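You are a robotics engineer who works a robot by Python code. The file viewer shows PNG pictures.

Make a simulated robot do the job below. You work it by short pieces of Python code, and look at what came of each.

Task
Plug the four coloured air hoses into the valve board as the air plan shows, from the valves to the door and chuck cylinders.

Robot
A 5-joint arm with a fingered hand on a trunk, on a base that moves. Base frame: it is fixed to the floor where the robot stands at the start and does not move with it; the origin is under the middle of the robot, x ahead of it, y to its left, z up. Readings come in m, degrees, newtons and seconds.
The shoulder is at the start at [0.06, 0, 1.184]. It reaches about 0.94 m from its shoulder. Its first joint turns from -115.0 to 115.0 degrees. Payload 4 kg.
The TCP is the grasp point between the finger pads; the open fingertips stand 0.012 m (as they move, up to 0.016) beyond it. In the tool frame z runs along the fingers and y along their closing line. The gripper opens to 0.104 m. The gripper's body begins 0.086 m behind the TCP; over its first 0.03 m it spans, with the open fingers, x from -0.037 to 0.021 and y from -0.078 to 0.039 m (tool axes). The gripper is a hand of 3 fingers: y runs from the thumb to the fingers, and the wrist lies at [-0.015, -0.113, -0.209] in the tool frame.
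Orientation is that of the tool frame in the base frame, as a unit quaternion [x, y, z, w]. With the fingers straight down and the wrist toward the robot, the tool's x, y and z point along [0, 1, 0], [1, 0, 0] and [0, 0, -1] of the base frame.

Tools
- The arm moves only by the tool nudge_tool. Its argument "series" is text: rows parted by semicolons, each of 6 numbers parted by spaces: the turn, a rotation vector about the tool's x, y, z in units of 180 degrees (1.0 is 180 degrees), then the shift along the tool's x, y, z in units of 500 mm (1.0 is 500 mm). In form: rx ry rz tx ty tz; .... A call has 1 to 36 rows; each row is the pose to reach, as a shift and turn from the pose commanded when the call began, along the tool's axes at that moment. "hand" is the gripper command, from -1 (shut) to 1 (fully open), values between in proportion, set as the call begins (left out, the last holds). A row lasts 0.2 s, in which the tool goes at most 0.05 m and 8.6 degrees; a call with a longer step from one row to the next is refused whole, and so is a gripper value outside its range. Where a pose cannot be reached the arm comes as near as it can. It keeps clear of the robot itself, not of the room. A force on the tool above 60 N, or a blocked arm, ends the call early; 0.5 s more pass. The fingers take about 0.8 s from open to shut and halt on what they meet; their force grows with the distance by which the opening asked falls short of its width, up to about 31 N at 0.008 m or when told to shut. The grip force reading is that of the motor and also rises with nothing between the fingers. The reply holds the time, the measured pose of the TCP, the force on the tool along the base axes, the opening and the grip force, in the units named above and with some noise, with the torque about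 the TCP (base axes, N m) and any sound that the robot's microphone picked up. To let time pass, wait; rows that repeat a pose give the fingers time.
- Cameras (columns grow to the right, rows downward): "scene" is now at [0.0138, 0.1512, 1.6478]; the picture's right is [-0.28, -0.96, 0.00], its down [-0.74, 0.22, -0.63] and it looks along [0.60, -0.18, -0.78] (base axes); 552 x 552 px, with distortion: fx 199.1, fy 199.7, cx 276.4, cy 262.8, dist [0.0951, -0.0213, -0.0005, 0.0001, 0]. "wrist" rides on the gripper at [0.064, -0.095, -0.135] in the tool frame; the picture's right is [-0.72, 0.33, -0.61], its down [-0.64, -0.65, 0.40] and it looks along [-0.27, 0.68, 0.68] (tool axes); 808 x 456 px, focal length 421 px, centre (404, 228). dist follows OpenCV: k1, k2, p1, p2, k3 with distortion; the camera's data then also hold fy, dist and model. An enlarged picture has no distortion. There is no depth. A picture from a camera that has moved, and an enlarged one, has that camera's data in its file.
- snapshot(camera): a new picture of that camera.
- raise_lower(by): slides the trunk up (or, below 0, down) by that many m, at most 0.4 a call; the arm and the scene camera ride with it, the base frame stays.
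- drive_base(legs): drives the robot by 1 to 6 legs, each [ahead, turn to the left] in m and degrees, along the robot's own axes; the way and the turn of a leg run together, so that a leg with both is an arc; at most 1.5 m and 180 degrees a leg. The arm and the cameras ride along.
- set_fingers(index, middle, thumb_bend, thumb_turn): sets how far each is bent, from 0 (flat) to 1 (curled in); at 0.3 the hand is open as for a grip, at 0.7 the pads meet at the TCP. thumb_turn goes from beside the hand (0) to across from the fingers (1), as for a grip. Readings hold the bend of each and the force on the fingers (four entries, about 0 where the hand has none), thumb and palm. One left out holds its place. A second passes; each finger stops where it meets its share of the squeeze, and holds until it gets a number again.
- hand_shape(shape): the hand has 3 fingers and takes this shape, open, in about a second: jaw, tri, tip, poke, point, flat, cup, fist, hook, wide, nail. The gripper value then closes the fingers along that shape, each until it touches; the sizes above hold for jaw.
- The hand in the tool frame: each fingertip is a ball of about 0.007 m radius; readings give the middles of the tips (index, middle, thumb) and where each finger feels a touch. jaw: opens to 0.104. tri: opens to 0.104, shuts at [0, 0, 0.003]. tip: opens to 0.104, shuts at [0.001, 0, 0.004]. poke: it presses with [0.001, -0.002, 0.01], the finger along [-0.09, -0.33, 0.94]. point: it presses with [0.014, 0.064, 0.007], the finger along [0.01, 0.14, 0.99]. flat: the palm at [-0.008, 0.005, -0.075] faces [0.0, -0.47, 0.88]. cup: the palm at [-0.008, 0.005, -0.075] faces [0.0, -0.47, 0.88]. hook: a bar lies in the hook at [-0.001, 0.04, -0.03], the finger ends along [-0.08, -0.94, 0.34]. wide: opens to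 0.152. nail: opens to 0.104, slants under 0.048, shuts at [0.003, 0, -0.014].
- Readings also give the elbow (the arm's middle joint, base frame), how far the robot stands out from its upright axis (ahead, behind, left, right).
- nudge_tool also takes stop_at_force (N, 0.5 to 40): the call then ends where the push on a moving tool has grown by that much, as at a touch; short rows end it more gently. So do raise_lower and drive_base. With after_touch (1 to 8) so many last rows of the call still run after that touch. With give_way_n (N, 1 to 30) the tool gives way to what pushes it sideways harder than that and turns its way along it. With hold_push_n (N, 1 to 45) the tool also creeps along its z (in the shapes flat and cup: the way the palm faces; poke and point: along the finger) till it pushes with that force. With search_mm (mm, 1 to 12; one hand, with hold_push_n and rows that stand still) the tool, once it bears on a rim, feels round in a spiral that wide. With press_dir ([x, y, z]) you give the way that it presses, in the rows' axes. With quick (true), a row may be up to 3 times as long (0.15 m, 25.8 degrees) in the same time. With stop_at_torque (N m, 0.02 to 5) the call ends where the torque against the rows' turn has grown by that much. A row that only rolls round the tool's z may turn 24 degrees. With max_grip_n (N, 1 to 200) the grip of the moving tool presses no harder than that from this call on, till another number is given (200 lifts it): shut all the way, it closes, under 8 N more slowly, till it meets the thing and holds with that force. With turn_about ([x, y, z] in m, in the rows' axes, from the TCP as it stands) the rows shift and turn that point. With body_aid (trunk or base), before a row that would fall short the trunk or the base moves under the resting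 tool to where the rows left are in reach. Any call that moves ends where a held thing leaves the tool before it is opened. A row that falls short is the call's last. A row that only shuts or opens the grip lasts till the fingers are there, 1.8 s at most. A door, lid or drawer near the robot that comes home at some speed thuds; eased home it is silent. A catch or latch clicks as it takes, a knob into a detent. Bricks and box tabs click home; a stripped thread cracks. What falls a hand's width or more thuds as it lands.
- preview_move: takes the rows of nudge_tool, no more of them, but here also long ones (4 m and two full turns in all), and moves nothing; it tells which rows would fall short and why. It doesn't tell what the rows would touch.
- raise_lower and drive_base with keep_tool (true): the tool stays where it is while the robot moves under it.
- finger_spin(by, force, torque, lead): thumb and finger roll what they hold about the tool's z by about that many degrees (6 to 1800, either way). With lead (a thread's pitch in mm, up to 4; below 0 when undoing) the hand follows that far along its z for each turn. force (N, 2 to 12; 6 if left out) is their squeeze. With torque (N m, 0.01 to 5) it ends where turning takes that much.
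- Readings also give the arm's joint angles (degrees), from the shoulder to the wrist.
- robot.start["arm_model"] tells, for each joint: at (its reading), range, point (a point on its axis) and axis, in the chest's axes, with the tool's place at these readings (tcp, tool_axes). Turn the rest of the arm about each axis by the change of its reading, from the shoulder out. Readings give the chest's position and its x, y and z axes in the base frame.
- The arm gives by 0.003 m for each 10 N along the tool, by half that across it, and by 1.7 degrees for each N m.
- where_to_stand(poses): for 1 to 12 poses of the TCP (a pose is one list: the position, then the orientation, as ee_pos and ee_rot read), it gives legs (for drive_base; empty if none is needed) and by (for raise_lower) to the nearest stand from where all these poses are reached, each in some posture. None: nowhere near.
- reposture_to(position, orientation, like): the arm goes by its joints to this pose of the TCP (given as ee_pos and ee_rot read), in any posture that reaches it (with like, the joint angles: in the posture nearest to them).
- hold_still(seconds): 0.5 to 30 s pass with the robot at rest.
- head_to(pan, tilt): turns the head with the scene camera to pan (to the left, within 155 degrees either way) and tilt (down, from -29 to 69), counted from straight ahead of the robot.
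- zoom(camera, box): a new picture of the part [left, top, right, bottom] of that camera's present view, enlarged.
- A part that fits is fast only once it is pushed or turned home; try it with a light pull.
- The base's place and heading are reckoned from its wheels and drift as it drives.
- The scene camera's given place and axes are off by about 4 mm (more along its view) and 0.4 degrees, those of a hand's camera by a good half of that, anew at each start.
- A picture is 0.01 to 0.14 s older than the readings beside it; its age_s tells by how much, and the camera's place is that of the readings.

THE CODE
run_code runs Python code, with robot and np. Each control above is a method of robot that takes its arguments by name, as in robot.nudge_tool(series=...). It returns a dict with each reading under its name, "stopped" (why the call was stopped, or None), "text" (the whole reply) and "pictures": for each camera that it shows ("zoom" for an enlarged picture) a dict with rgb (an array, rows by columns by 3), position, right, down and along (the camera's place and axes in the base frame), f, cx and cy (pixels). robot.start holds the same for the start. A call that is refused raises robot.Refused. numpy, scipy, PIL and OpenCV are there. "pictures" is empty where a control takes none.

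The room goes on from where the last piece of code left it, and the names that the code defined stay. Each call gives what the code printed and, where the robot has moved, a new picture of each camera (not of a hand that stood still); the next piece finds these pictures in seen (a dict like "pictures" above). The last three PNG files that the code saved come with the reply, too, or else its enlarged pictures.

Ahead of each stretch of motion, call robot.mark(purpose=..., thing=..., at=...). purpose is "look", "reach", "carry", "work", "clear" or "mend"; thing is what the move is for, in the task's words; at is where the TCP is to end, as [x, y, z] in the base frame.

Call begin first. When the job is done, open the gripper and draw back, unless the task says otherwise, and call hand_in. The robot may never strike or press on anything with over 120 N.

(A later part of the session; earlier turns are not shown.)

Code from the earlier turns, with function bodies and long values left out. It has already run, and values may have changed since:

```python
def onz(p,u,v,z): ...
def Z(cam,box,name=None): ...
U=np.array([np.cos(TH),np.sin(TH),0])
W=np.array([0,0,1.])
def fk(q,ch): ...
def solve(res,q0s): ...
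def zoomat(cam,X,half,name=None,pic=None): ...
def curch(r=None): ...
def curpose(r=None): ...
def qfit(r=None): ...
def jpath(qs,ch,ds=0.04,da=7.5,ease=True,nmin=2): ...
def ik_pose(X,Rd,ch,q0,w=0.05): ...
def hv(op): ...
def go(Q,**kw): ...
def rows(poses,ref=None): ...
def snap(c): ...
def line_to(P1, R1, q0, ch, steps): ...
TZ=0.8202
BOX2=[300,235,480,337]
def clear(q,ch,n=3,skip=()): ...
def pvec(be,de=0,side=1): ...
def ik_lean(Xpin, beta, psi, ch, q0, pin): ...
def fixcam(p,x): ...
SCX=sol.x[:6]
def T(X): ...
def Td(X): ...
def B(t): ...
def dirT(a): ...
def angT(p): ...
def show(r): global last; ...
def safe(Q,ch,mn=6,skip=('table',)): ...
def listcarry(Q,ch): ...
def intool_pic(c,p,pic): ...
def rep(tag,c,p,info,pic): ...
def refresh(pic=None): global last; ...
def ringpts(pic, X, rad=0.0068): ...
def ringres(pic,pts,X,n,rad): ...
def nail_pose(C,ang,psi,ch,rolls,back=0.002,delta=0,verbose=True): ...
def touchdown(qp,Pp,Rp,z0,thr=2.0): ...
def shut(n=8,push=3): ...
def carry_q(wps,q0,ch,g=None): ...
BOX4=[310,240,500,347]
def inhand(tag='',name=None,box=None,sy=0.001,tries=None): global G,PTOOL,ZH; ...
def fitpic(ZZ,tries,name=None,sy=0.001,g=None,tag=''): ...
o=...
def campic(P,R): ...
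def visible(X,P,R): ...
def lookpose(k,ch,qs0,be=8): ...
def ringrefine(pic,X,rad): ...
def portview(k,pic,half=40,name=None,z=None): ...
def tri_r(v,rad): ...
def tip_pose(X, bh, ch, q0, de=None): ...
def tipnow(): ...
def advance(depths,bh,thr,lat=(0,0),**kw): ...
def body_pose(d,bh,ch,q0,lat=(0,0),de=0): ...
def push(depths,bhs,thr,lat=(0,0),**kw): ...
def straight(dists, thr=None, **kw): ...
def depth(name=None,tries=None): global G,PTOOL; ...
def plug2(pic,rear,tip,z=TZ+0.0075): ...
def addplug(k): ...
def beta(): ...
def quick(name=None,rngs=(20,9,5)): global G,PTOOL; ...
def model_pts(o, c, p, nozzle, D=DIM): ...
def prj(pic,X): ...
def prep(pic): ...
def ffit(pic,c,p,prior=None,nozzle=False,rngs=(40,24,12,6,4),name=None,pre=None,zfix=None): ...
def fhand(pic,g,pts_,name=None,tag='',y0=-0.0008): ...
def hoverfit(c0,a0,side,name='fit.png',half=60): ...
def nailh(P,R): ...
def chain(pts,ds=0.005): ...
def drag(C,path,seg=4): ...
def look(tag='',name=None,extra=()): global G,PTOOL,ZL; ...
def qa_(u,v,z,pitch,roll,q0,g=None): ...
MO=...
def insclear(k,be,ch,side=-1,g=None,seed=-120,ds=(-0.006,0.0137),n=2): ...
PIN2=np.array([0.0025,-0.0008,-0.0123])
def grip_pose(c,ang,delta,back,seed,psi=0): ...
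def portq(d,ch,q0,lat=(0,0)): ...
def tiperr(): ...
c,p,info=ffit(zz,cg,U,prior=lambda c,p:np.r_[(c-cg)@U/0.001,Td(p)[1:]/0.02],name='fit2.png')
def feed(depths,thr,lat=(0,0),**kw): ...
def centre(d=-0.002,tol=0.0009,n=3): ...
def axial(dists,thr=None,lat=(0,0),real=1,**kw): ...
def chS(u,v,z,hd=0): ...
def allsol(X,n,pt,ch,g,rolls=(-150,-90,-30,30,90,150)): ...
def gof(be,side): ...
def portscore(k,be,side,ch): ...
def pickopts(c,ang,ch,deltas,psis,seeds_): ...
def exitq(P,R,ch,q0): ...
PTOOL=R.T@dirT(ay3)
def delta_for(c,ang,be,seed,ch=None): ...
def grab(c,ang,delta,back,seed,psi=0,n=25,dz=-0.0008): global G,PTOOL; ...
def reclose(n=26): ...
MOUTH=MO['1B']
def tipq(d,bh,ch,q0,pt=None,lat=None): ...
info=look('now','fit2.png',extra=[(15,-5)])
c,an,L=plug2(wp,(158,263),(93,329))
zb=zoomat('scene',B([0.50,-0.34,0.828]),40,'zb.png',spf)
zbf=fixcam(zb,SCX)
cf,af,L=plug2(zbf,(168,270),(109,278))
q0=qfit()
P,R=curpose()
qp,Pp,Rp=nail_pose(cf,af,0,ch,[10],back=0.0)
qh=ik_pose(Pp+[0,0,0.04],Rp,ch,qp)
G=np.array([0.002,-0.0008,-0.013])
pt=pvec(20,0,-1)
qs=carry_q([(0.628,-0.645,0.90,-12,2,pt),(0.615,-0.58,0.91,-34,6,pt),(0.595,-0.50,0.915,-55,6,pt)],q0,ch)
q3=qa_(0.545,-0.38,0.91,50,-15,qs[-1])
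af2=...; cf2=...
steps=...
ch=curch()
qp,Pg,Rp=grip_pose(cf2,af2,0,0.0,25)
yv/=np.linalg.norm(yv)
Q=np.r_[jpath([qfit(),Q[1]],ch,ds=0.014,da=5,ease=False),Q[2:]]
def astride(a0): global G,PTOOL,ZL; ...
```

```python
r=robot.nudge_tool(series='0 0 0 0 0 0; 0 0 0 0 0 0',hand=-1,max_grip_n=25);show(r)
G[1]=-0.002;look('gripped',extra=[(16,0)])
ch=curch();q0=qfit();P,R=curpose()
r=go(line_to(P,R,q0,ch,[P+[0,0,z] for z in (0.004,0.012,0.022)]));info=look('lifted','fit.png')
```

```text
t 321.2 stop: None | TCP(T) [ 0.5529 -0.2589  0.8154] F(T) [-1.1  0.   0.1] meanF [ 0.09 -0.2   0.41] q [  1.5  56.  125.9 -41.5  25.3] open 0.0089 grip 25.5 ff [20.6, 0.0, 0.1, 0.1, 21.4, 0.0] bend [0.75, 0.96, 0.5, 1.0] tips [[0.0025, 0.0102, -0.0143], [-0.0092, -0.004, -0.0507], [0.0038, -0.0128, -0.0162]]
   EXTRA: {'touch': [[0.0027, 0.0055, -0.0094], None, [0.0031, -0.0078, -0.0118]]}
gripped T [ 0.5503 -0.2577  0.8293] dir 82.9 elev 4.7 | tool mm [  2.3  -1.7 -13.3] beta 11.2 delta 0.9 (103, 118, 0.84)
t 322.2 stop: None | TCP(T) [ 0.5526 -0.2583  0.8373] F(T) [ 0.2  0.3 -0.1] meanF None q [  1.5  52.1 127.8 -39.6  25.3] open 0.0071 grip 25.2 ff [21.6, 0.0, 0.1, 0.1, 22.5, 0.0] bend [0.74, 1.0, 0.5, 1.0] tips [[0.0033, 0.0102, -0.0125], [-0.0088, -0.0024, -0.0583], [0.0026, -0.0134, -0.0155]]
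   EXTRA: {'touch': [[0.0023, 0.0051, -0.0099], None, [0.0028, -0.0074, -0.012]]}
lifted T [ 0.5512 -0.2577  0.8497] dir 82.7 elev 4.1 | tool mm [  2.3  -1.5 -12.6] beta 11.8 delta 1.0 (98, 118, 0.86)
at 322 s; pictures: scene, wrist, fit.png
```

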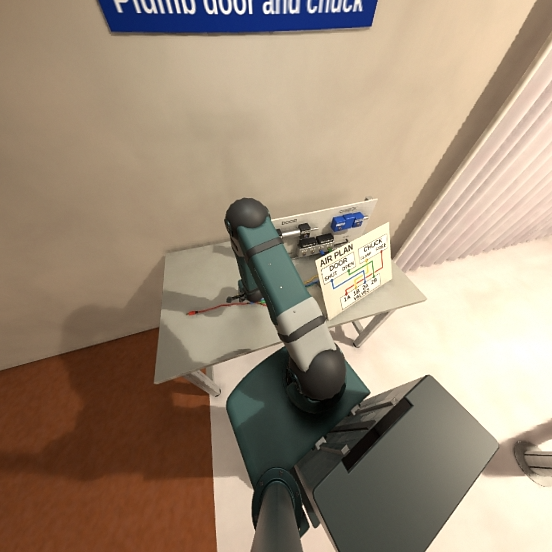

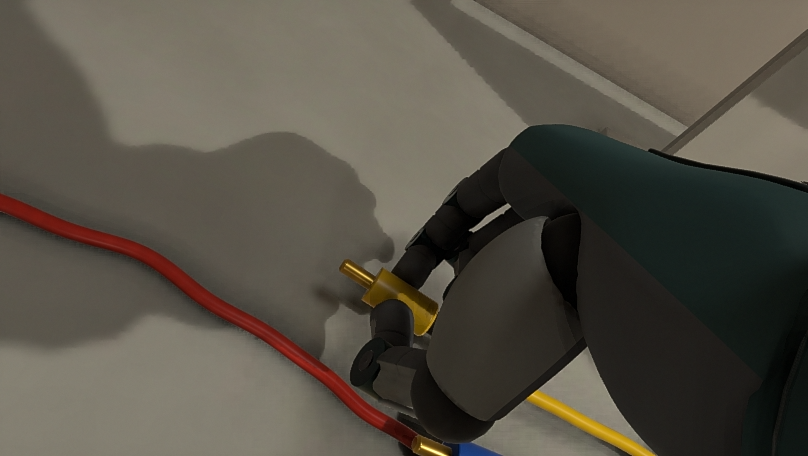

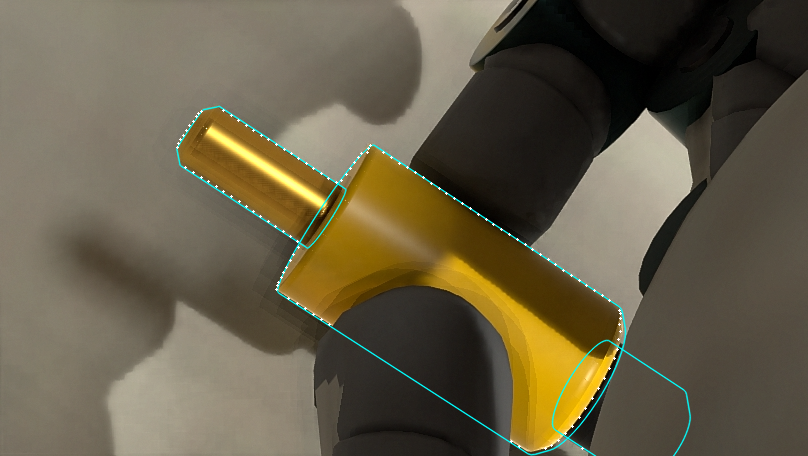

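```python
ch=curch();q0=qfit()
q1=qa_(0.595,-0.21,0.895,52,22,q0);q2=qa_(0.605,-0.08,0.90,54,28,q1);q3=qa_(0.55,0.01,0.89,52,30,q2);q4=qa_(0.475,0.035,0.838,50,30,q3)
Q=jpath([q0,q1,q2,q3,q4],ch,ds=0.03);listcarry(Q[::2],ch);listcarry(Q[-1:],ch)
if safe(Q,ch,15) and clear(Q[-1],ch,1)[0][0]>2:
    r=go(Q);look('down',extra=[(5,0),(20,0)])
    sp=snap('scene');spf=fixcam(sp,SCX);zb=zoomat('scene',B([0.55,-0.40,0.828]),46,'zb.png',spf)
```

```text
[  1.  51. 127. -37.  25.] plug [ 0.559 -0.252  0.857] dir 84 el 4 tip u 0.562 [(31, 'fingers', 'table'), (74, 'palm', 'table')]
[ -1.  47. 122. -27.  22.] plug [ 0.588 -0.224  0.888] dir 88 el 2 tip u 0.589 [(63, 'fingers', 'table'), (106, 'palm', 'table')]
[ -6.  47. 114. -18.  23.] plug [ 0.608 -0.171  0.901] dir 92 el 2 tip u 0.607 [(74, 'fingers', 'table'), (117, 'palm', 'table')]
[-11.  49. 107. -13.  27.] plug [ 0.614 -0.113  0.902] dir 94 el 3 tip u 0.611 [(76, 'fingers', 'table'), (118, 'palm', 'table')]
[-17.  51. 105. -12.  29.] plug [ 0.595 -0.059  0.898] dir 98 el 5 tip u 0.591 [(72, 'fingers', 'table'), (113, 'palm', 'table')]
[-22.  52. 104. -13.  30.] plug [ 0.566 -0.008  0.895] dir 103 el 6 tip u 0.559 [(68, 'fingers', 'table'), (109, 'palm', 'table')]
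[-28.  54. 104. -17.  30.] plug [0.525 0.027 0.875] dir 108 el 6 tip u 0.516 [(49, 'fingers', 'table'), (90, 'palm', 'table')]
[-31.  58. 107. -24.  30.] plug [0.484 0.035 0.845] dir 111 el 7 tip u 0.474 [(19, 'fingers', 'table'), (60, 'palm', 'table')]
[-32.  59. 108. -26.  30.] plug [0.475 0.035 0.838] dir 112 el 7 tip u 0.465 [(12, 'fingers', 'table'), (53, 'palm', 'table')]
rows 16 least clearance (163, 'palm', 'board') at row 1
t 325.8 stop: None | TCP(T) [0.4752 0.0348 0.8266] F(T) [-0.6 -0.9  0.6] meanF None q [-31.6  58.1 108.2 -26.2  30.1] open 0.0073 grip 25.1 ff [22.3, 0.1, 0.0, 0.0, 22.7, 0.0] bend [0.75, 1.0, 0.5, 1.0] tips [[0.0038, 0.0109, -0.014], [-0.0095, -0.0034, -0.0587], [0.0026, -0.0134, -0.0155]]
   EXTRA: {'touch': [[0.0037, 0.0059, -0.0108], None, [0.0036, -0.0083, -0.012]]}
down T [0.4745 0.0355 0.84  ] dir 112.9 elev 9.8 | tool mm [  2.5  -1.6 -13. ] beta 8.9 delta 0.2 (107, 118, 0.81)
at 326 s; pictures: scene, wrist, zb.png
```

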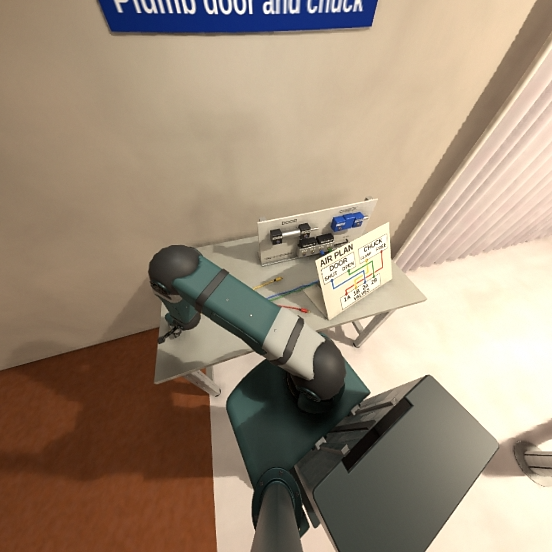

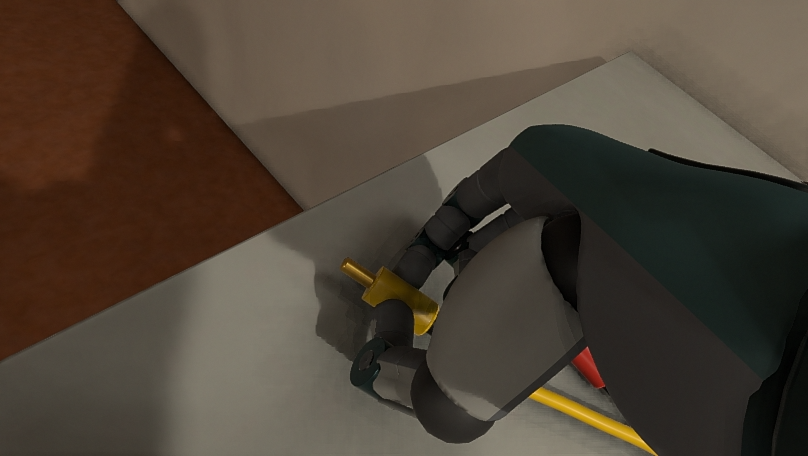

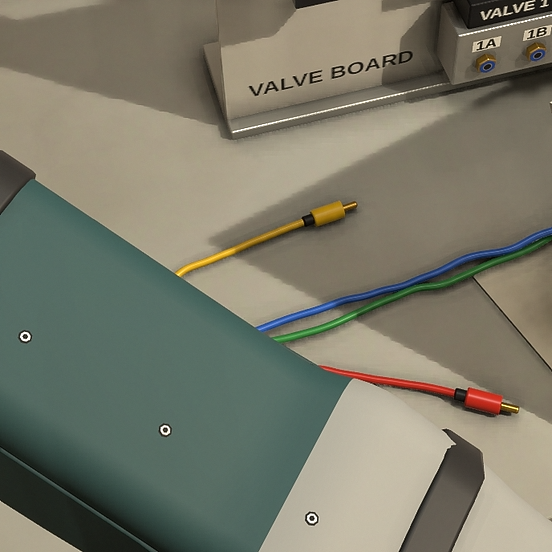

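```python
zbf=fixcam(zb,SCX);cy,ay,L=plug2(zbf,(313,218),(357,205));print(T(cy),ay,L)
ch=curch();refresh();P,R=curpose();q0=qfit()
de=delta_for(cy,ay,25,-35);print('delta',de)
qp,Pp,Rp=nail_pose(cy,ay,0,ch,[-35],back=0.002,delta=de)
qh=ik_pose(Pp+[0,0,0.04],Rp,ch,qp);qu=ik_pose(P+[0,0,0.03],R,ch,q0)
G=np.array([0.003,-0.0006,-0.013]);qm=qa_(0.55,-0.2,0.90,50,-3,qu)
Q=jpath([q0,qu,qm,qh],ch)
if safe(Q,ch,15):
    robot.mark(purpose='clear',thing='yellow hose left end',at=(P+[0,0,0.03]).tolist())
    r=robot.nudge_tool(series=rows([(P-[0,0,0.006],R)]*2),hand=hv(0.026));show(r)
    robot.mark(purpose='reach',thing='yellow hose plug',at=Pp.tolist())
    r=go(Q)
    cy2,ay2=hoverfit(cy,ay,-1)
```

```text
[ 0.6    -0.4594  0.8277] -86.76335785019549 0.0402518356898394
delta -18.71900425066512
nail q [ 22.3  57.  119.9 -40.4 -37.4] err 0.0000 beta 24.8 side -1.0 wrist [ 0.471 -0.439  1.012] [(65, 'fingers', 'foot'), (79, 'fingers', 'bfoot'), (82, 'fingers', 'board')]
rows 16 least clearance (79, 'palm', 'SHUTblk') at row 15
t 326.7 stop: None | TCP(T) [0.4756 0.0348 0.8197] F(T) [-0.6 -0.5  0.1] meanF None q [-31.6  59.3 107.5 -26.6  30.1] open 0.0274 grip 0.1 ff [0.0, 0.1, 0.1, 0.0, 0.0, 0.0] bend [0.71, 0.98, 0.5, 1.0] tips [[0.0026, 0.0206, -0.0132], [-0.0087, -0.0026, -0.0545], [0.0028, -0.0231, -0.014]]
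t 330.4 stop: None | TCP(T) [ 0.6041 -0.4627  0.8588] F(T) [-0.  -0.3 -0.3] meanF None q [ 22.   49.3 124.1 -36.7 -37.3] open 0.0265 grip 0.1 ff [0.1, 0.1, 0.0, 0.1, 0.1, 0.0] bend [0.71, 0.93, 0.5, 1.0] tips [[0.0026, 0.0206, -0.0132], [-0.0089, -0.0036, -0.0473], [0.0019, -0.0219, -0.0152]]
plug [ 0.6005 -0.4599  0.8277] dir -83.6 (101, 112, 0.57)
at 330 s; pictures: scene, wrist, fit.png
```

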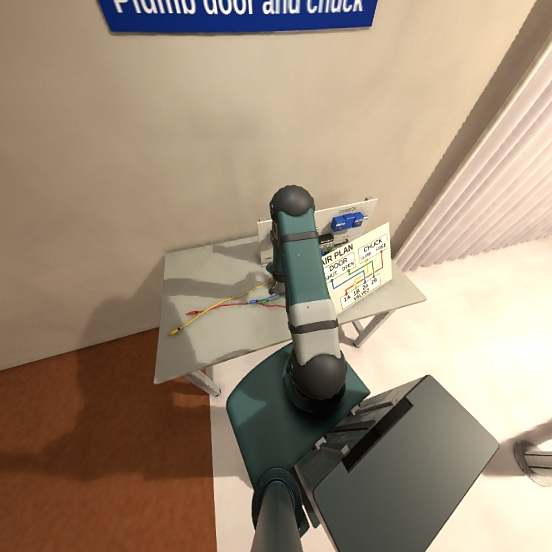

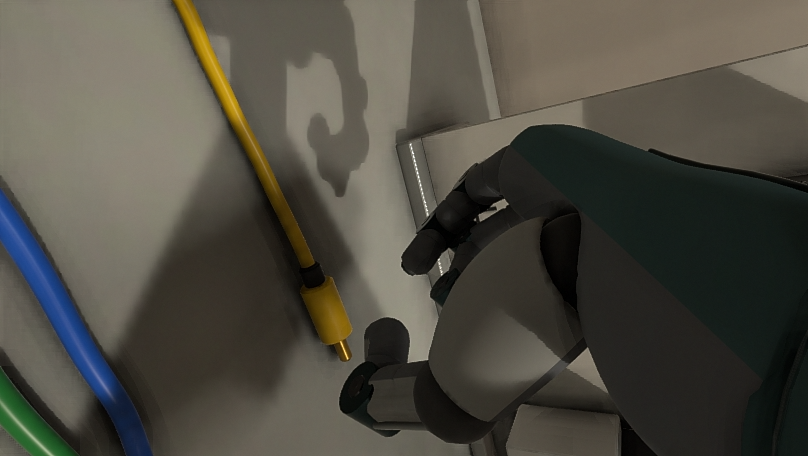

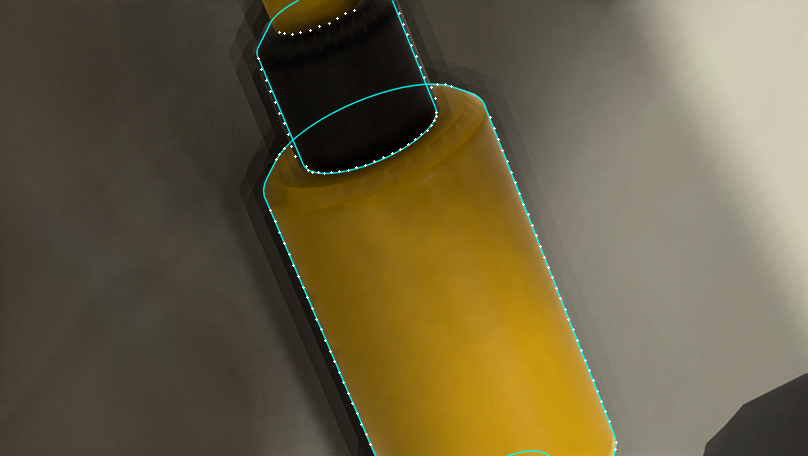

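```python
def grab(c,ang,delta,back,seed,psi=0,n=25,up=0.0014):
    global G,PTOOL
    qp,Pg,Rp=grip_pose(c,ang,delta,back,seed,psi);Pg=Pg+[0,0,up-0.0008];ch=curch();refresh();h=curpose()[0][2]-Pg[2]
    Q=line_to(Pg,Rp,qp,ch,[Pg+[0,0,z] for z in (0.008,0.002,0,0)]);r=go(np.r_[jpath([qfit(),Q[0]],ch,ds=0.013,da=5,ease=False),Q[1:]])
    X=c-back*dirT(ang);X[2]=TZ+0.0075
    def err():
        es=[]
        for i in range(3): refresh();P,R=curpose();es.append(Td(P+R@PIN2-X))
        e=np.mean(es,0);print('pinch - plug axis (mm)',(e*1000).round(1));return e
    e=err()
    if r['stopped'] or np.linalg.norm(e)>0.0055 or r['ft_force'][2]>3: print('not closing');return None
    if abs(e[2]-up)>0.0009:
        P,R=curpose();r=robot.nudge_tool(series=rows([(P+[0,0,up-e[2]],R)]*2));show(r);e=err()
    r=robot.nudge_tool(series='0 0 0 0 0 0; 0 0 0 0 0 0; 0 0 0 0 0 0',hand=-1,max_grip_n=n);show(r)
    refresh();P,R=curpose();G=R.T@(c-P);G[1]=-0.001;PTOOL=R.T@dirT(ang);b=beta()
    return look('gripped','fit.png',extra=[(b,0),(b,delta/2),(b-6,0)])
de=delta_for(cy2,ay2,25,-35);print(de)
info=grab(cy2,ay2,de,0.002,-35)
```

```text
-15.40717871988589
nail q [ 22.4  57.  119.8 -40.3 -37.3] err 0.0000 beta 24.6 side -1.0 wrist [ 0.472 -0.439  1.012] [(65, 'fingers', 'foot'), (79, 'fingers', 'bfoot'), (81, 'fingers', 'board')]
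t 331.6 stop: None | TCP(T) [ 0.6045 -0.4677  0.8176] F(T) [-0.9 -0.3  0.6] meanF None q [ 22.5  56.7 120.1 -40.5 -37.4] open 0.0265 grip 0.0 ff [0.2, 0.0, 0.1, 0.1, 0.0, 0.1] bend [0.71, 0.93, 0.5, 1.0] tips [[0.0026, 0.0206, -0.0132], [-0.0089, -0.0036, -0.0473], [0.0019, -0.0219, -0.0152]]
pinch - plug axis (mm) [ 1.1 -2.9 -1.2]
t 332.1 stop: None | TCP(T) [ 0.6056 -0.468   0.8195] F(T) [ 0.6 -0.2  0.2] meanF None q [ 22.5  56.2 120.4 -40.3 -37.4] open 0.0265 grip 0.1 ff [0.0, 0.0, 0.0, 0.1, 0.1, 0.1] bend [0.71, 0.93, 0.5, 1.0] tips [[0.0026, 0.0206, -0.0132], [-0.0089, -0.0036, -0.0473], [0.0019, -0.0219, -0.0152]]
pinch - plug axis (mm) [ 1.4 -1.9  2.4]
t 334.0 stop: None | TCP(T) [ 0.6051 -0.4677  0.8202] F(T) [1.2 0.2 1.7] meanF [-0.16  0.02  0.92] q [ 22.5  56.1 120.5 -40.2 -37.4] open 0.0086 grip 24.9 ff [21.1, 0.0, 0.0, 0.0, 20.8, 0.0] bend [0.74, 0.99, 0.5, 1.0] tips [[0.0043, 0.0105, -0.0144], [-0.0083, -0.0039, -0.0568], [0.003, -0.0137, -0.0144]]
   EXTRA: {'touch': [[0.0009, 0.0058, -0.0088], None, [-0.0011, -0.0093, -0.0062]]}
gripped T [ 0.6009 -0.4605  0.8278] dir -70.1 elev -0.4 | tool mm [ 4.  -1.1 -8.8] beta 25.2 delta -1.8 (93, 112, 0.52)
at 334 s; pictures: scene, wrist, fit.png
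```

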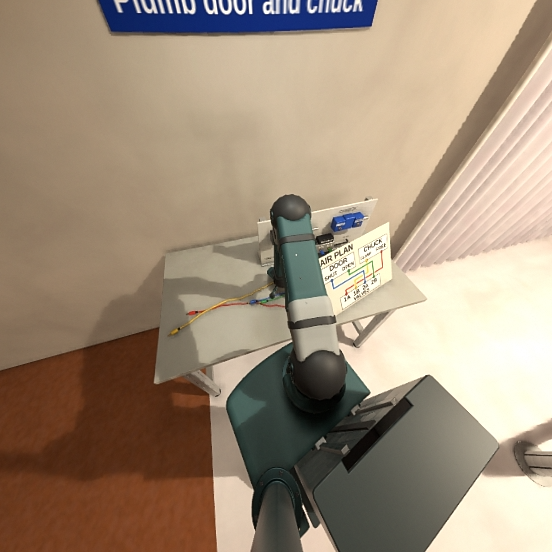

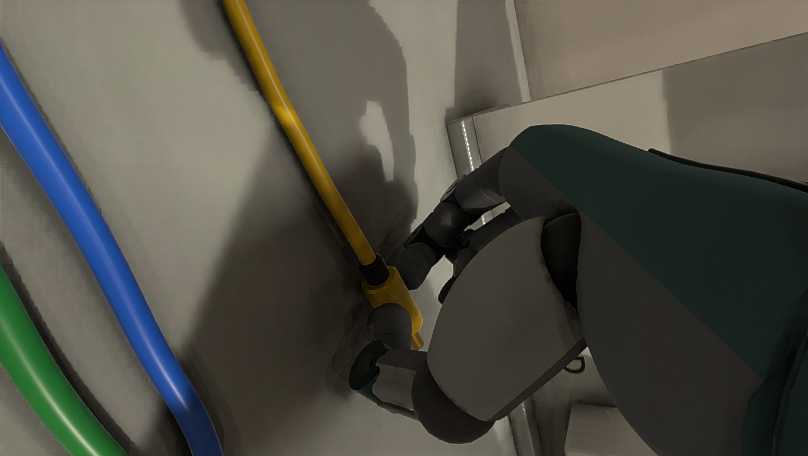

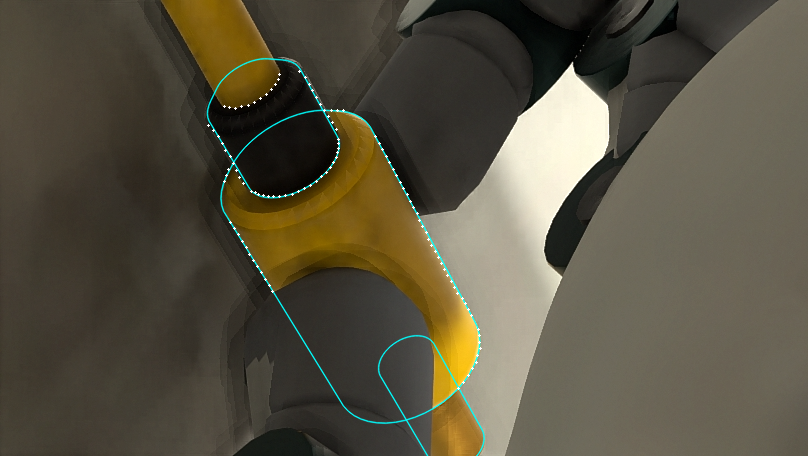

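```python
refresh();P,R=curpose();p=R@PTOOL;d=-0.0028*W-0.003*p
r=robot.nudge_tool(series=rows([(P,R),(P+d,R),(P+d,R)]),hand=hv(0.025));show(r)
def astride2(a0,name='fit.png'):
    # plug lying between the open pads: depth from the apparent size is weak, so tie it to the table height
    astride(a0);s=(0.003-G[0])/PTOOL[0];print('axis at the pads: y %.1f z %.1f, s %.1f'%(*((G+s*PTOOL)[1:]*1000),s*1000))
astride2(-78)
```

```text
t 336.1 stop: None | TCP(T) [ 0.6042 -0.4646  0.816 ] F(T) [-0.2 -0.  -0.6] meanF None q [ 22.2  56.7 120.4 -40.7 -37.2] open 0.0254 grip 0.1 ff [0.1, 0.1, 0.1, 0.0, 0.1, 0.1] bend [0.71, 0.93, 0.5, 1.0] tips [[0.0025, 0.0196, -0.0137], [-0.0094, -0.0033, -0.0474], [0.0022, -0.0208, -0.0148]]
astride T [ 0.6016 -0.4611  0.8281] dir -75.7 elev -0.3 | tool mm [ -0.4  -1.6 -11.2] beta 24.9 delta -7.8 (86, 115, 0.54)
pinch above axis (mm) 0.2
axis at the pads: y -1.1 z -12.7, s -3.7
at 336 s; pictures: scene, wrist, fit.png
```

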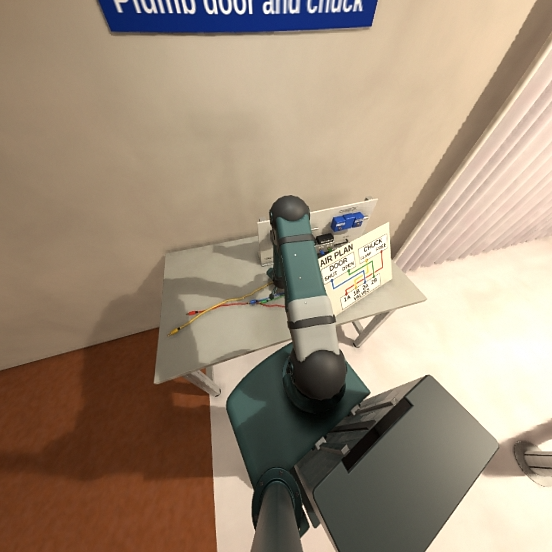

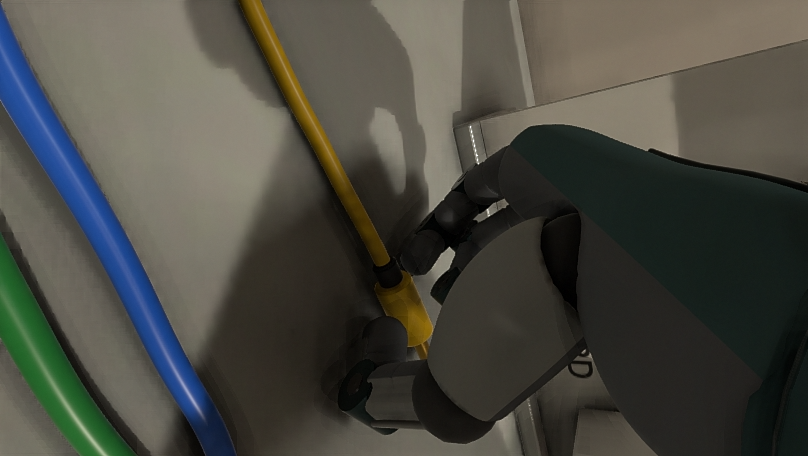

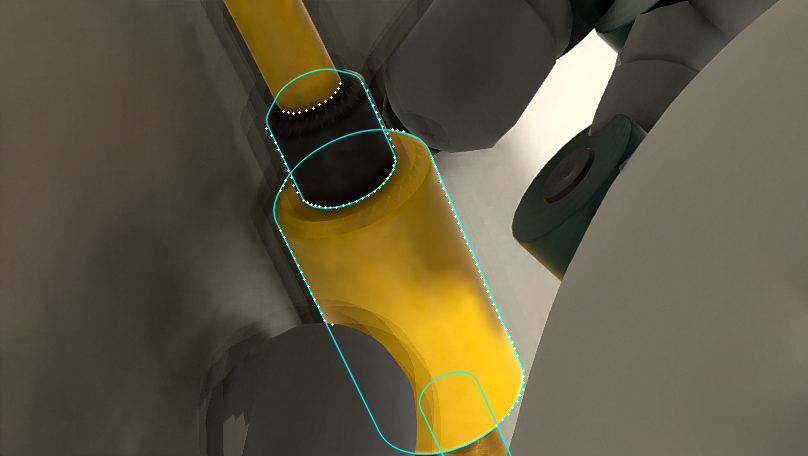

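```python
r=robot.nudge_tool(series='0 0 0 0 0 0; 0 0 0 0 0 0',hand=-1,max_grip_n=25);show(r)
look('gripped',extra=[(25,0)])
if r['grasp_force']>20:
    ch=curch();q0=qfit();P,R=curpose()
    robot.mark(purpose='carry',thing='yellow hose to valve port 1B',at=(MOUTH-0.03*U).tolist())
    r=go(line_to(P,R,q0,ch,[P+[0,0,z] for z in (0.004,0.012,0.022)]));info=look('lifted','fit.png')
```

```text
t 337.8 stop: None | TCP(T) [ 0.6043 -0.4645  0.816 ] F(T) [-0.7  0.7 -0.1] meanF [0.15 0.   0.28] q [ 22.2  56.7 120.3 -40.6 -37.1] open 0.01 grip 11.9 ff [8.9, 0.0, 0.0, 0.0, 8.8, 0.0] bend [0.74, 0.98, 0.5, 1.0] tips [[0.0036, 0.0111, -0.0145], [-0.008, -0.0031, -0.0549], [0.0033, -0.0142, -0.0151]]
   EXTRA: {'touch': [[0.0031, 0.0056, -0.0144], None, [0.0033, -0.0075, -0.0144]]}
gripped T [ 0.6016 -0.4601  0.8285] dir -72.3 elev 1.0 | tool mm [  0.1  -1.1 -11.9] beta 23.6 delta -4.3 (88, 109, 0.7)
at 338 s; pictures: scene, wrist, 517_zoom.png
```

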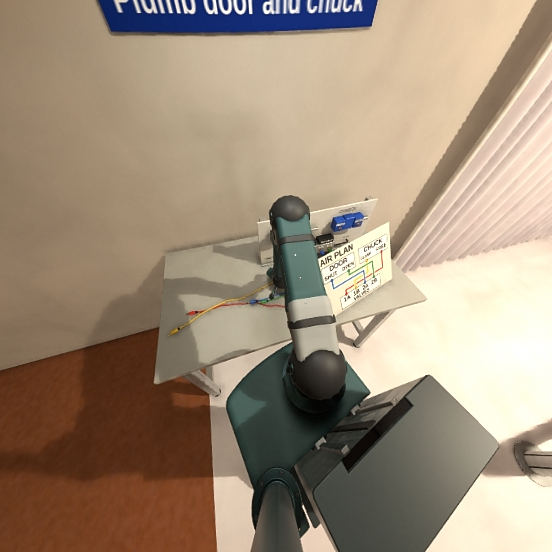

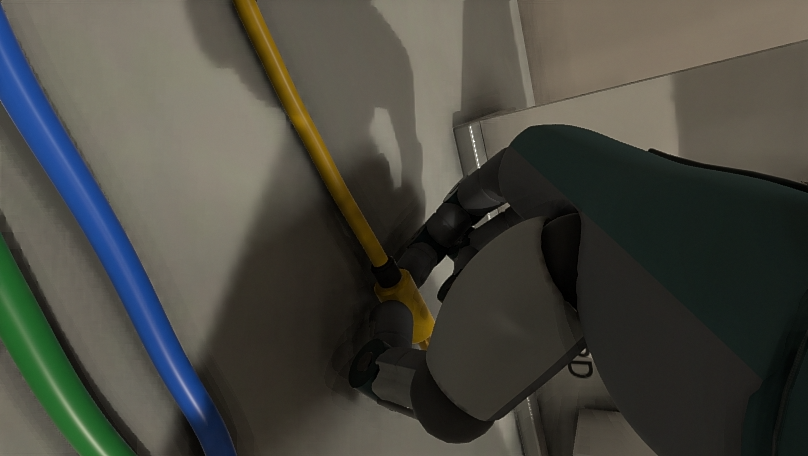

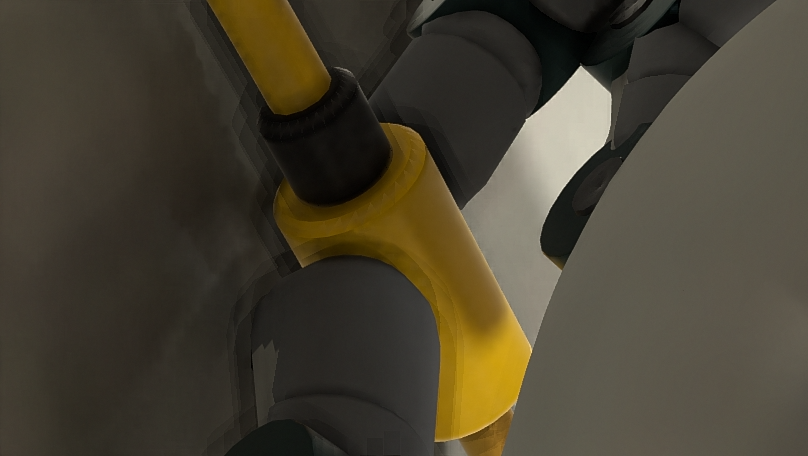

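```python
r=robot.nudge_tool(series='0 0 0 0 0 0',hand=hv(0.022));show(r)
r=robot.raise_lower(by=0.0014);show(r)
astride2(-76)
r=robot.nudge_tool(series='0 0 0 0 0 0; 0 0 0 0 0 0',hand=-1,max_grip_n=200);show(r)
look('gripped','fit2.png',extra=[(25,0)])
```

```text
t 338.9 stop: None | TCP(T) [ 0.6042 -0.4646  0.8159] F(T) [ 0.3 -0.7 -0.4] meanF [0.01 0.14 0.53] q [ 22.2  56.7 120.3 -40.6 -37.2] open 0.0231 grip 0.0 ff [0.0, 0.0, 0.0, 0.0, 0.1, 0.0] bend [0.72, 0.94, 0.5, 1.0] tips [[0.0024, 0.0187, -0.0143], [-0.0082, -0.004, -0.048], [0.0026, -0.02, -0.0151]]
t 339.6 stop: None | TCP(T) [ 0.6047 -0.4652  0.8182] F(T) [0.3 0.6 0. ] meanF None q [ 22.2  56.5 120.5 -40.5 -37.2] open 0.0228 grip 0.0 ff [0.1, 0.0, 0.1, 0.1, 0.1, 0.1] bend [0.72, 0.93, 0.5, 1.0] tips [[0.0022, 0.0191, -0.0147], [-0.0082, -0.004, -0.048], [0.0024, -0.0192, -0.0152]]
astride T [ 0.5976 -0.459   0.8277] dir -74.8 elev -1.3 | tool mm [  1.7  -3.5 -12.1] beta 25.9 delta -6.7 (78, 113, 0.74)
pinch above axis (mm) -0.2
axis at the pads: y -3.4 z -12.7, s -1.4
t 341.7 stop: None | TCP(T) [ 0.6039 -0.4649  0.8189] F(T) [0.5 0.5 0.7] meanF [0.09 0.03 0.67] q [ 22.3  56.4 120.5 -40.5 -37.2] open 0.0088 grip 13.8 ff [11.7, 0.1, 0.0, 0.0, 11.4, 0.0] bend [0.74, 1.0, 0.5, 1.0] tips [[0.0038, 0.0112, -0.0137], [-0.0075, -0.0025, -0.0591], [0.0032, -0.0135, -0.0153]]
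   EXTRA: {'touch': [[0.0019, 0.006, -0.0114], None, [0.0011, -0.0073, -0.011]]}
gripped T [ 0.6003 -0.4599  0.8266] dir -70.2 elev 0.2 | tool mm [  1.1  -0.9 -10.2] beta 24.3 delta -2.1 (93, 109, 0.59)
at 342 s; pictures: scene, wrist, fit.png, fit2.png
```

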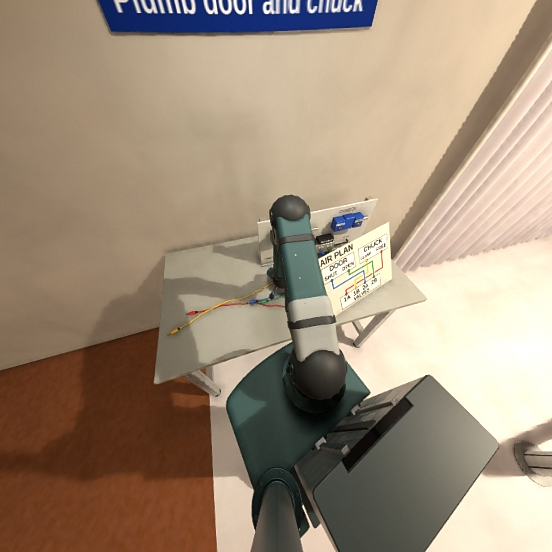

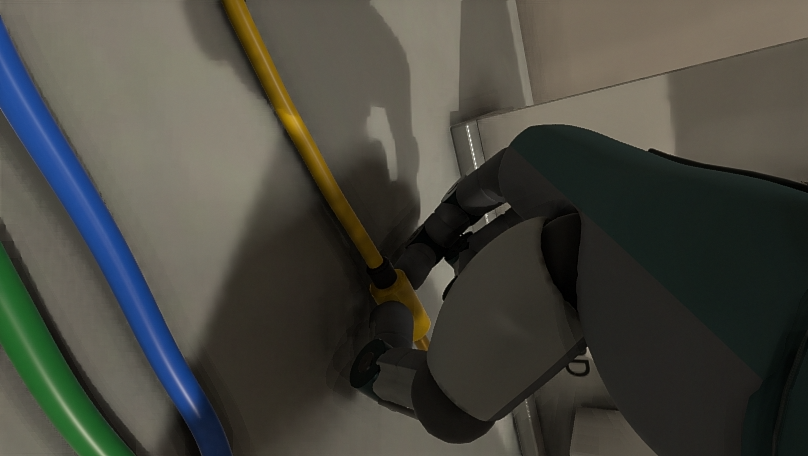

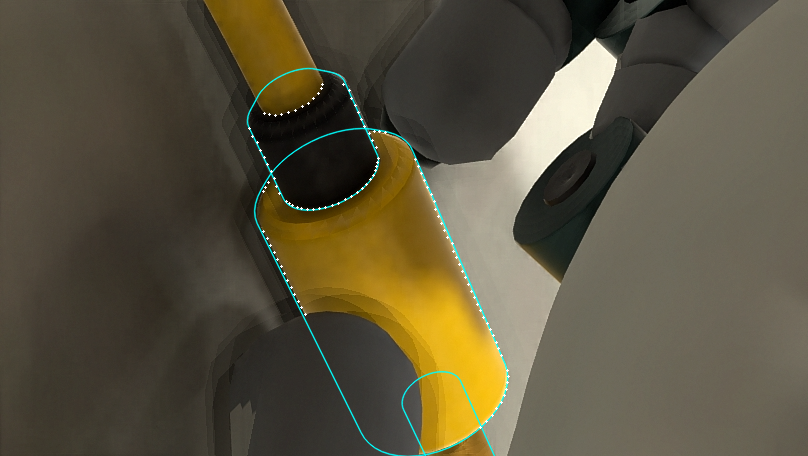

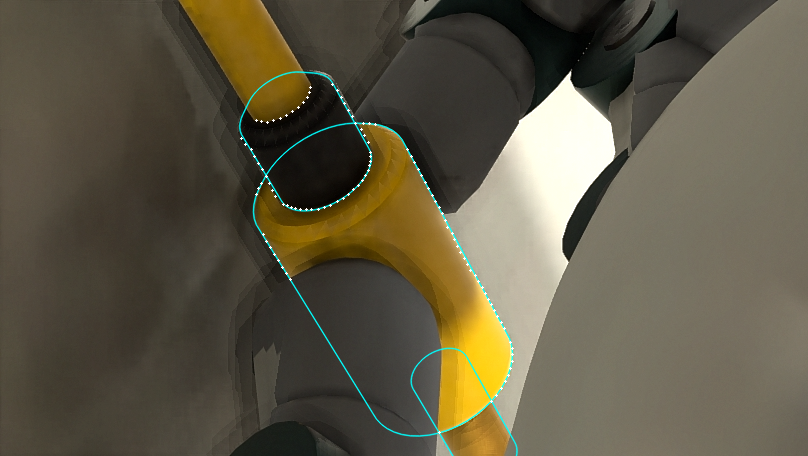

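```python
refresh();P,R=curpose();c=P+R@G;c[2]=TZ+0.0075;a0=-76;ch=curch();q0=qfit()
qp,Pg,Rp=grip_pose(c,a0,9,0.002,-15)
h_now=(P+R@PIN2)[2];Pg[2]=h_now-0.0006-(Rp@PIN2)[2];qp=ik_pose(Pg,Rp,ch,qp)
r=robot.nudge_tool(series='0 0 0 0 0 0',hand=hv(0.026));show(r)
r=go(np.vstack([jpath([q0,qp],ch,ds=0.005,da=6),[qp]]))
astride2(-76)
r=robot.nudge_tool(series='0 0 0 0 0 0; 0 0 0 0 0 0',hand=-1,max_grip_n=25);show(r)
look('gripped','fit2.png',extra=[(beta(),0)])
```

```text
nail q [ 23.7  55.7 117.9 -31.9 -17. ] err 0.0000 beta 10.4 side -1.0 wrist [ 0.486 -0.45   1.023] [(59, 'fingers', 'foot'), (73, 'forearm', 'plan'), (75, 'fingers', 'bfoot')]
t 342.9 stop: None | TCP(T) [ 0.6041 -0.4652  0.8173] F(T) [ 0.1 -0.3 -0.9] meanF [0.1 0.5 0.4] q [ 22.3  56.5 120.5 -40.6 -37.2] open 0.0268 grip 0.0 ff [0.1, 0.1, 0.0, 0.1, 0.0, 0.0] bend [0.71, 0.94, 0.5, 1.0] tips [[0.0022, 0.0213, -0.0134], [-0.0091, -0.0036, -0.0477], [0.0017, -0.0215, -0.0147]]
t 344.4 stop: None | TCP(T) [ 0.602  -0.4638  0.8155] F(T) [ 1.  -1.2  0. ] meanF None q [ 23.7  55.3 118.3 -31.8 -16.8] open 0.0268 grip 0.0 ff [0.1, 0.0, 0.0, 0.0, 0.0, 0.1] bend [0.71, 0.93, 0.5, 1.0] tips [[0.0022, 0.0213, -0.0134], [-0.0091, -0.0049, -0.0464], [0.0017, -0.0215, -0.0147]]
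astride T [ 0.5991 -0.4597  0.8279] dir -74.9 elev -0.9 | tool mm [  0.5  -1.6 -13.1] beta 11.1 delta 10.2 (117, 136, 0.49)
pinch above axis (mm) -0.9
axis at the pads: y -2.1 z -13.6, s -2.6
t 346.3 stop: None | TCP(T) [ 0.6004 -0.4626  0.8158] F(T) [ 0.4  0.  -0.5] meanF [-0.13  0.01  0.03] q [ 23.6  55.3 118.5 -31.9 -16.9] open 0.0076 grip 25.1 ff [22.6, 0.0, 0.0, 0.0, 22.0, 0.1] bend [0.74, 0.98, 0.5, 1.0] tips [[0.0027, 0.0105, -0.0131], [-0.0097, -0.0043, -0.0549], [0.0031, -0.0136, -0.0155]]
   EXTRA: {'touch': [[0.0013, 0.0067, -0.0123], None, [0.003, -0.0084, -0.0146]]}
gripped T [ 0.5995 -0.4588  0.8294] dir -80.9 elev 1.4 | tool mm [  0.7  -0.4 -13.6] beta 9.0 delta 4.1 (98, 106, 0.48)
at 346 s; pictures: scene, wrist, fit.png, fit2.png
```

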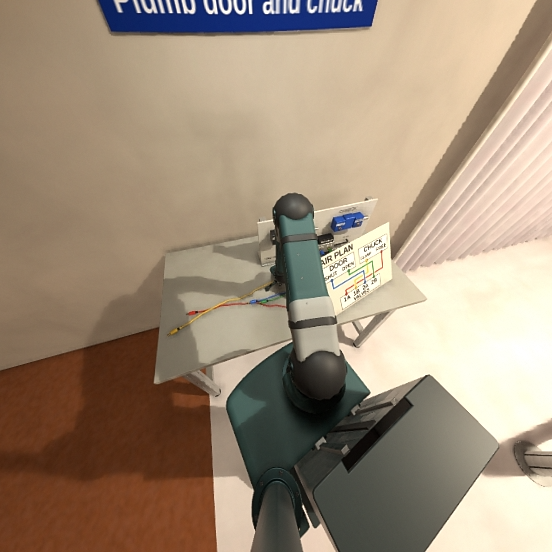

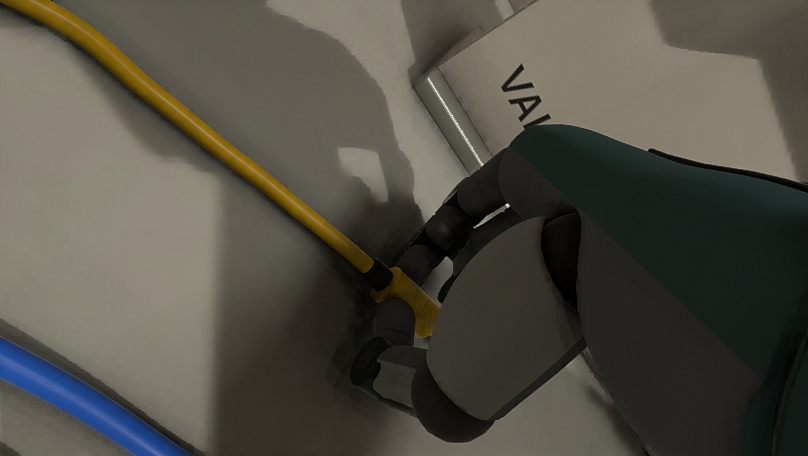

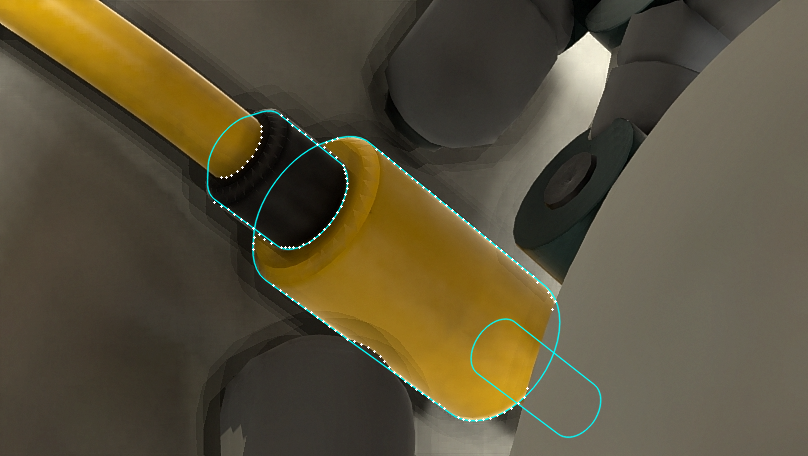

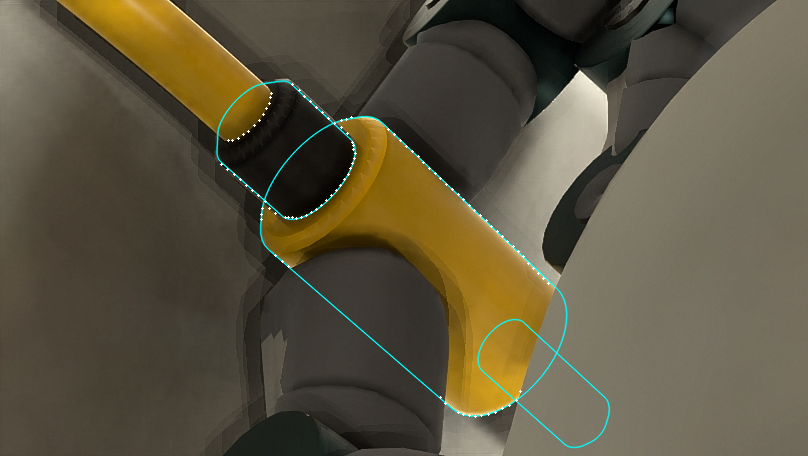

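```python
def pivot(be,seed,step=4.5):
    refresh();P,R=curpose();ch=curch();q=qfit();X=P+R@PIN2;sd=np.sign(PTOOL[0]);Q=[]
    b0=np.degrees(np.arctan2(-R[2,0]*sd,-R[2,2]))*-1
    b0=np.degrees(np.arctan2(-R[2,0]*sd*-1,-R[2,2])) if False else beta()
    for b in np.linspace(b0,be,int(abs(be-b0)/step)+2)[1:]:
        q,e=ik_lean(X,b,0,ch,q,PIN2) if sd>0 else solve(lambda q:(lambda P,R:np.r_[(P+R@PIN2-X)*10,(R@pvec(b,0,-1))[2],R[2,1]])(*fk(q,ch)[:2]),[q]);Q.append(q)
    Q=np.vstack([jpath([qfit()]+Q,ch,ds=0.005,da=6),Q[-1:]]);print(Q[-1].round(0),clear(Q[-1],ch,2))
    r=go(Q,hold_push_n=2,press_dir=(R.T@-W).tolist());look('pivoted','fit.png',extra=[(be-4,0),(be-10,0)]);return r
robot.mark(purpose='carry',thing='yellow hose to valve port 1B',at=(MOUTH-0.03*U).tolist())
r=pivot(28,-35)
ch=curch();q0=qfit();P,R=curpose()
r=go(line_to(P,R,q0,ch,[P+[0,0,z] for z in (0.005,0.013,0.023)]));info=look('lifted','fit2.png')
```

```text
[ 22.  57. 121. -43. -41.] [(2, 'fingers', 'table'), (41, 'palm', 'table')]
t 348.2 stop: None | TCP(T) [ 0.604  -0.4654  0.8174] F(T) [ 0.9 -0.2  4.3] meanF None q [ 22.   57.2 121.  -43.5 -41.2] open 0.0077 grip 25.5 ff [23.5, 0.0, 0.0, 0.0, 23.7, 0.0] bend [0.74, 1.0, 0.5, 1.0] tips [[0.0027, 0.0105, -0.0131], [-0.0086, -0.0026, -0.059], [0.0031, -0.0136, -0.0155]]
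   EXTRA: {'touch': [[0.0022, 0.0057, -0.0128], None, [0.0024, -0.0085, -0.0144]]}
pivoted T [ 0.6028 -0.4575  0.8298] dir -63.1 elev 9.9 | tool mm [  0.7  -0.3 -13.7] beta 18.0 delta 1.8 (79, 105, 0.62)
t 349.2 stop: None | TCP(T) [ 0.6043 -0.4654  0.8384] F(T) [-0.5  1.3  0. ] meanF None q [ 22.   53.4 123.2 -41.8 -41.3] open 0.0077 grip 24.9 ff [22.9, 0.0, 0.0, 0.0, 22.8, 0.0] bend [0.74, 1.0, 0.5, 1.0] tips [[0.0027, 0.0105, -0.0131], [-0.0086, -0.0026, -0.059], [0.0031, -0.0136, -0.0155]]
   EXTRA: {'touch': [[0.0035, 0.0073, -0.0134], None, [0.003, -0.0082, -0.0149]]}
lifted T [ 0.6007 -0.4583  0.8509] dir -62.1 elev 16.4 | tool mm [  0.7  -0.3 -13.5] beta 11.5 delta 2.7 (82, 107, 0.5)
at 349 s; pictures: scene, wrist, fit.png, fit2.png
```

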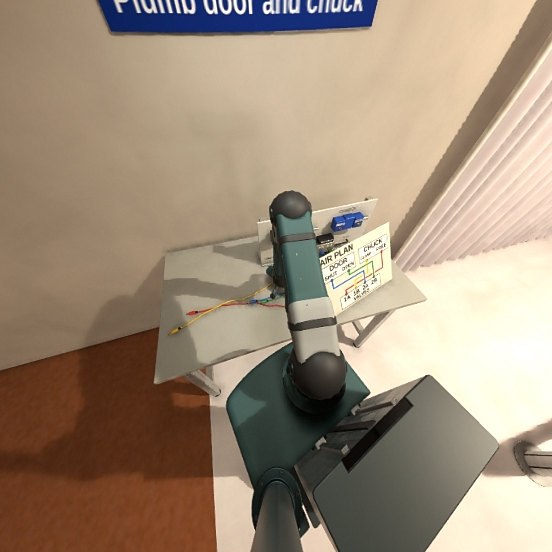

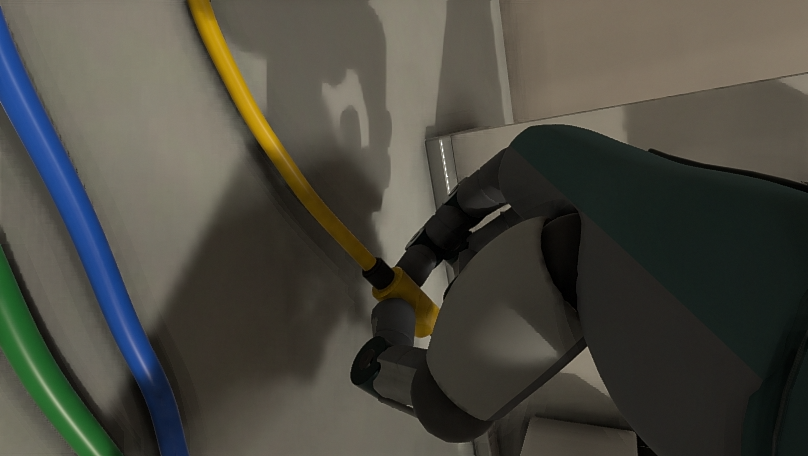

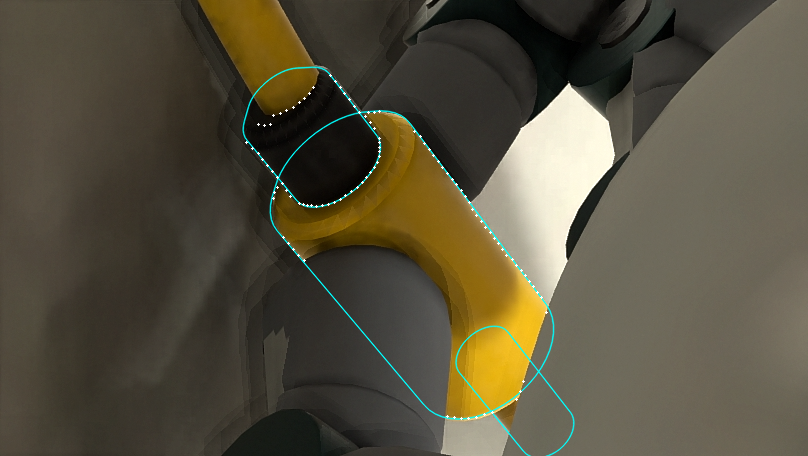

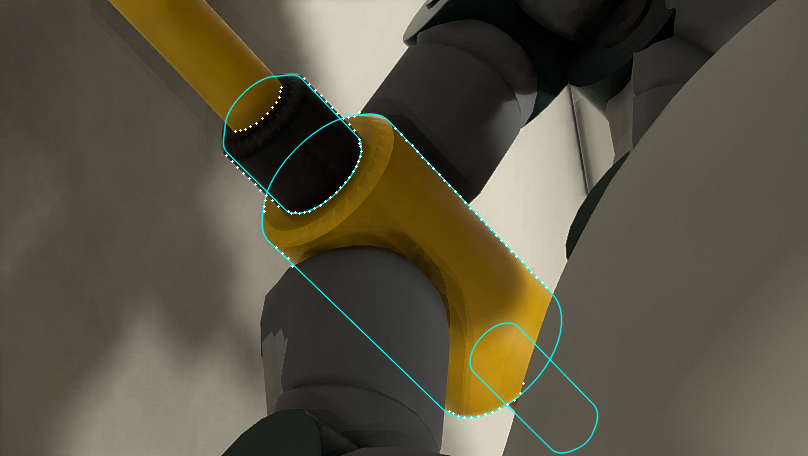

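```python
MOUTH=MO['1B'];ch=curch();q0=qfit();pt=pvec(17,2,-1)
qs=carry_q([(0.612,-0.51,0.875,-56,2,pt),(0.616,-0.58,0.887,-36,3,pt),(0.624,-0.64,0.888,-13,1,pt)],q0,ch)
qe=tipq(-0.005,15,ch,qs[-1])
Q=jpath(qs+[qe],ch,ds=0.025,da=6.5)
if safe(Q,ch,8):
    r=go(np.vstack([Q,Q[-1:]]));info=look('at port','fit.png',extra=[(5,0),(18,0)]);e=tiperr()
```

```text
rows 16 least clearance (19, 'ring', 'OPENport') at row 15
t 353.3 stop: None | TCP(T) [ 0.6441 -0.689   0.8766] F(T) [-0.7 -0.6  0.2] meanF None q [  40.7   55.9   88.7   20.4 -123.2] open 0.0079 grip 24.9 ff [23.4, 0.0, 0.0, 0.0, 23.2, 0.0] bend [0.75, 1.0, 0.5, 1.0] tips [[0.0029, 0.0096, -0.0138], [-0.0086, -0.0026, -0.059], [0.0031, -0.0136, -0.0155]]
   EXTRA: {'touch': [[0.0029, 0.0055, -0.0131], None, [0.0033, -0.0085, -0.0152]]}
at port T [ 0.6399 -0.6809  0.8862] dir 0.5 elev 3.3 | tool mm [  0.7  -0.6 -13.6] beta 12.1 delta 0.6 (88, 109, 0.63)
tip - mouth (mm) [-4.3 -2.3  1.9]
at 353 s; pictures: scene, wrist, fit.png
```

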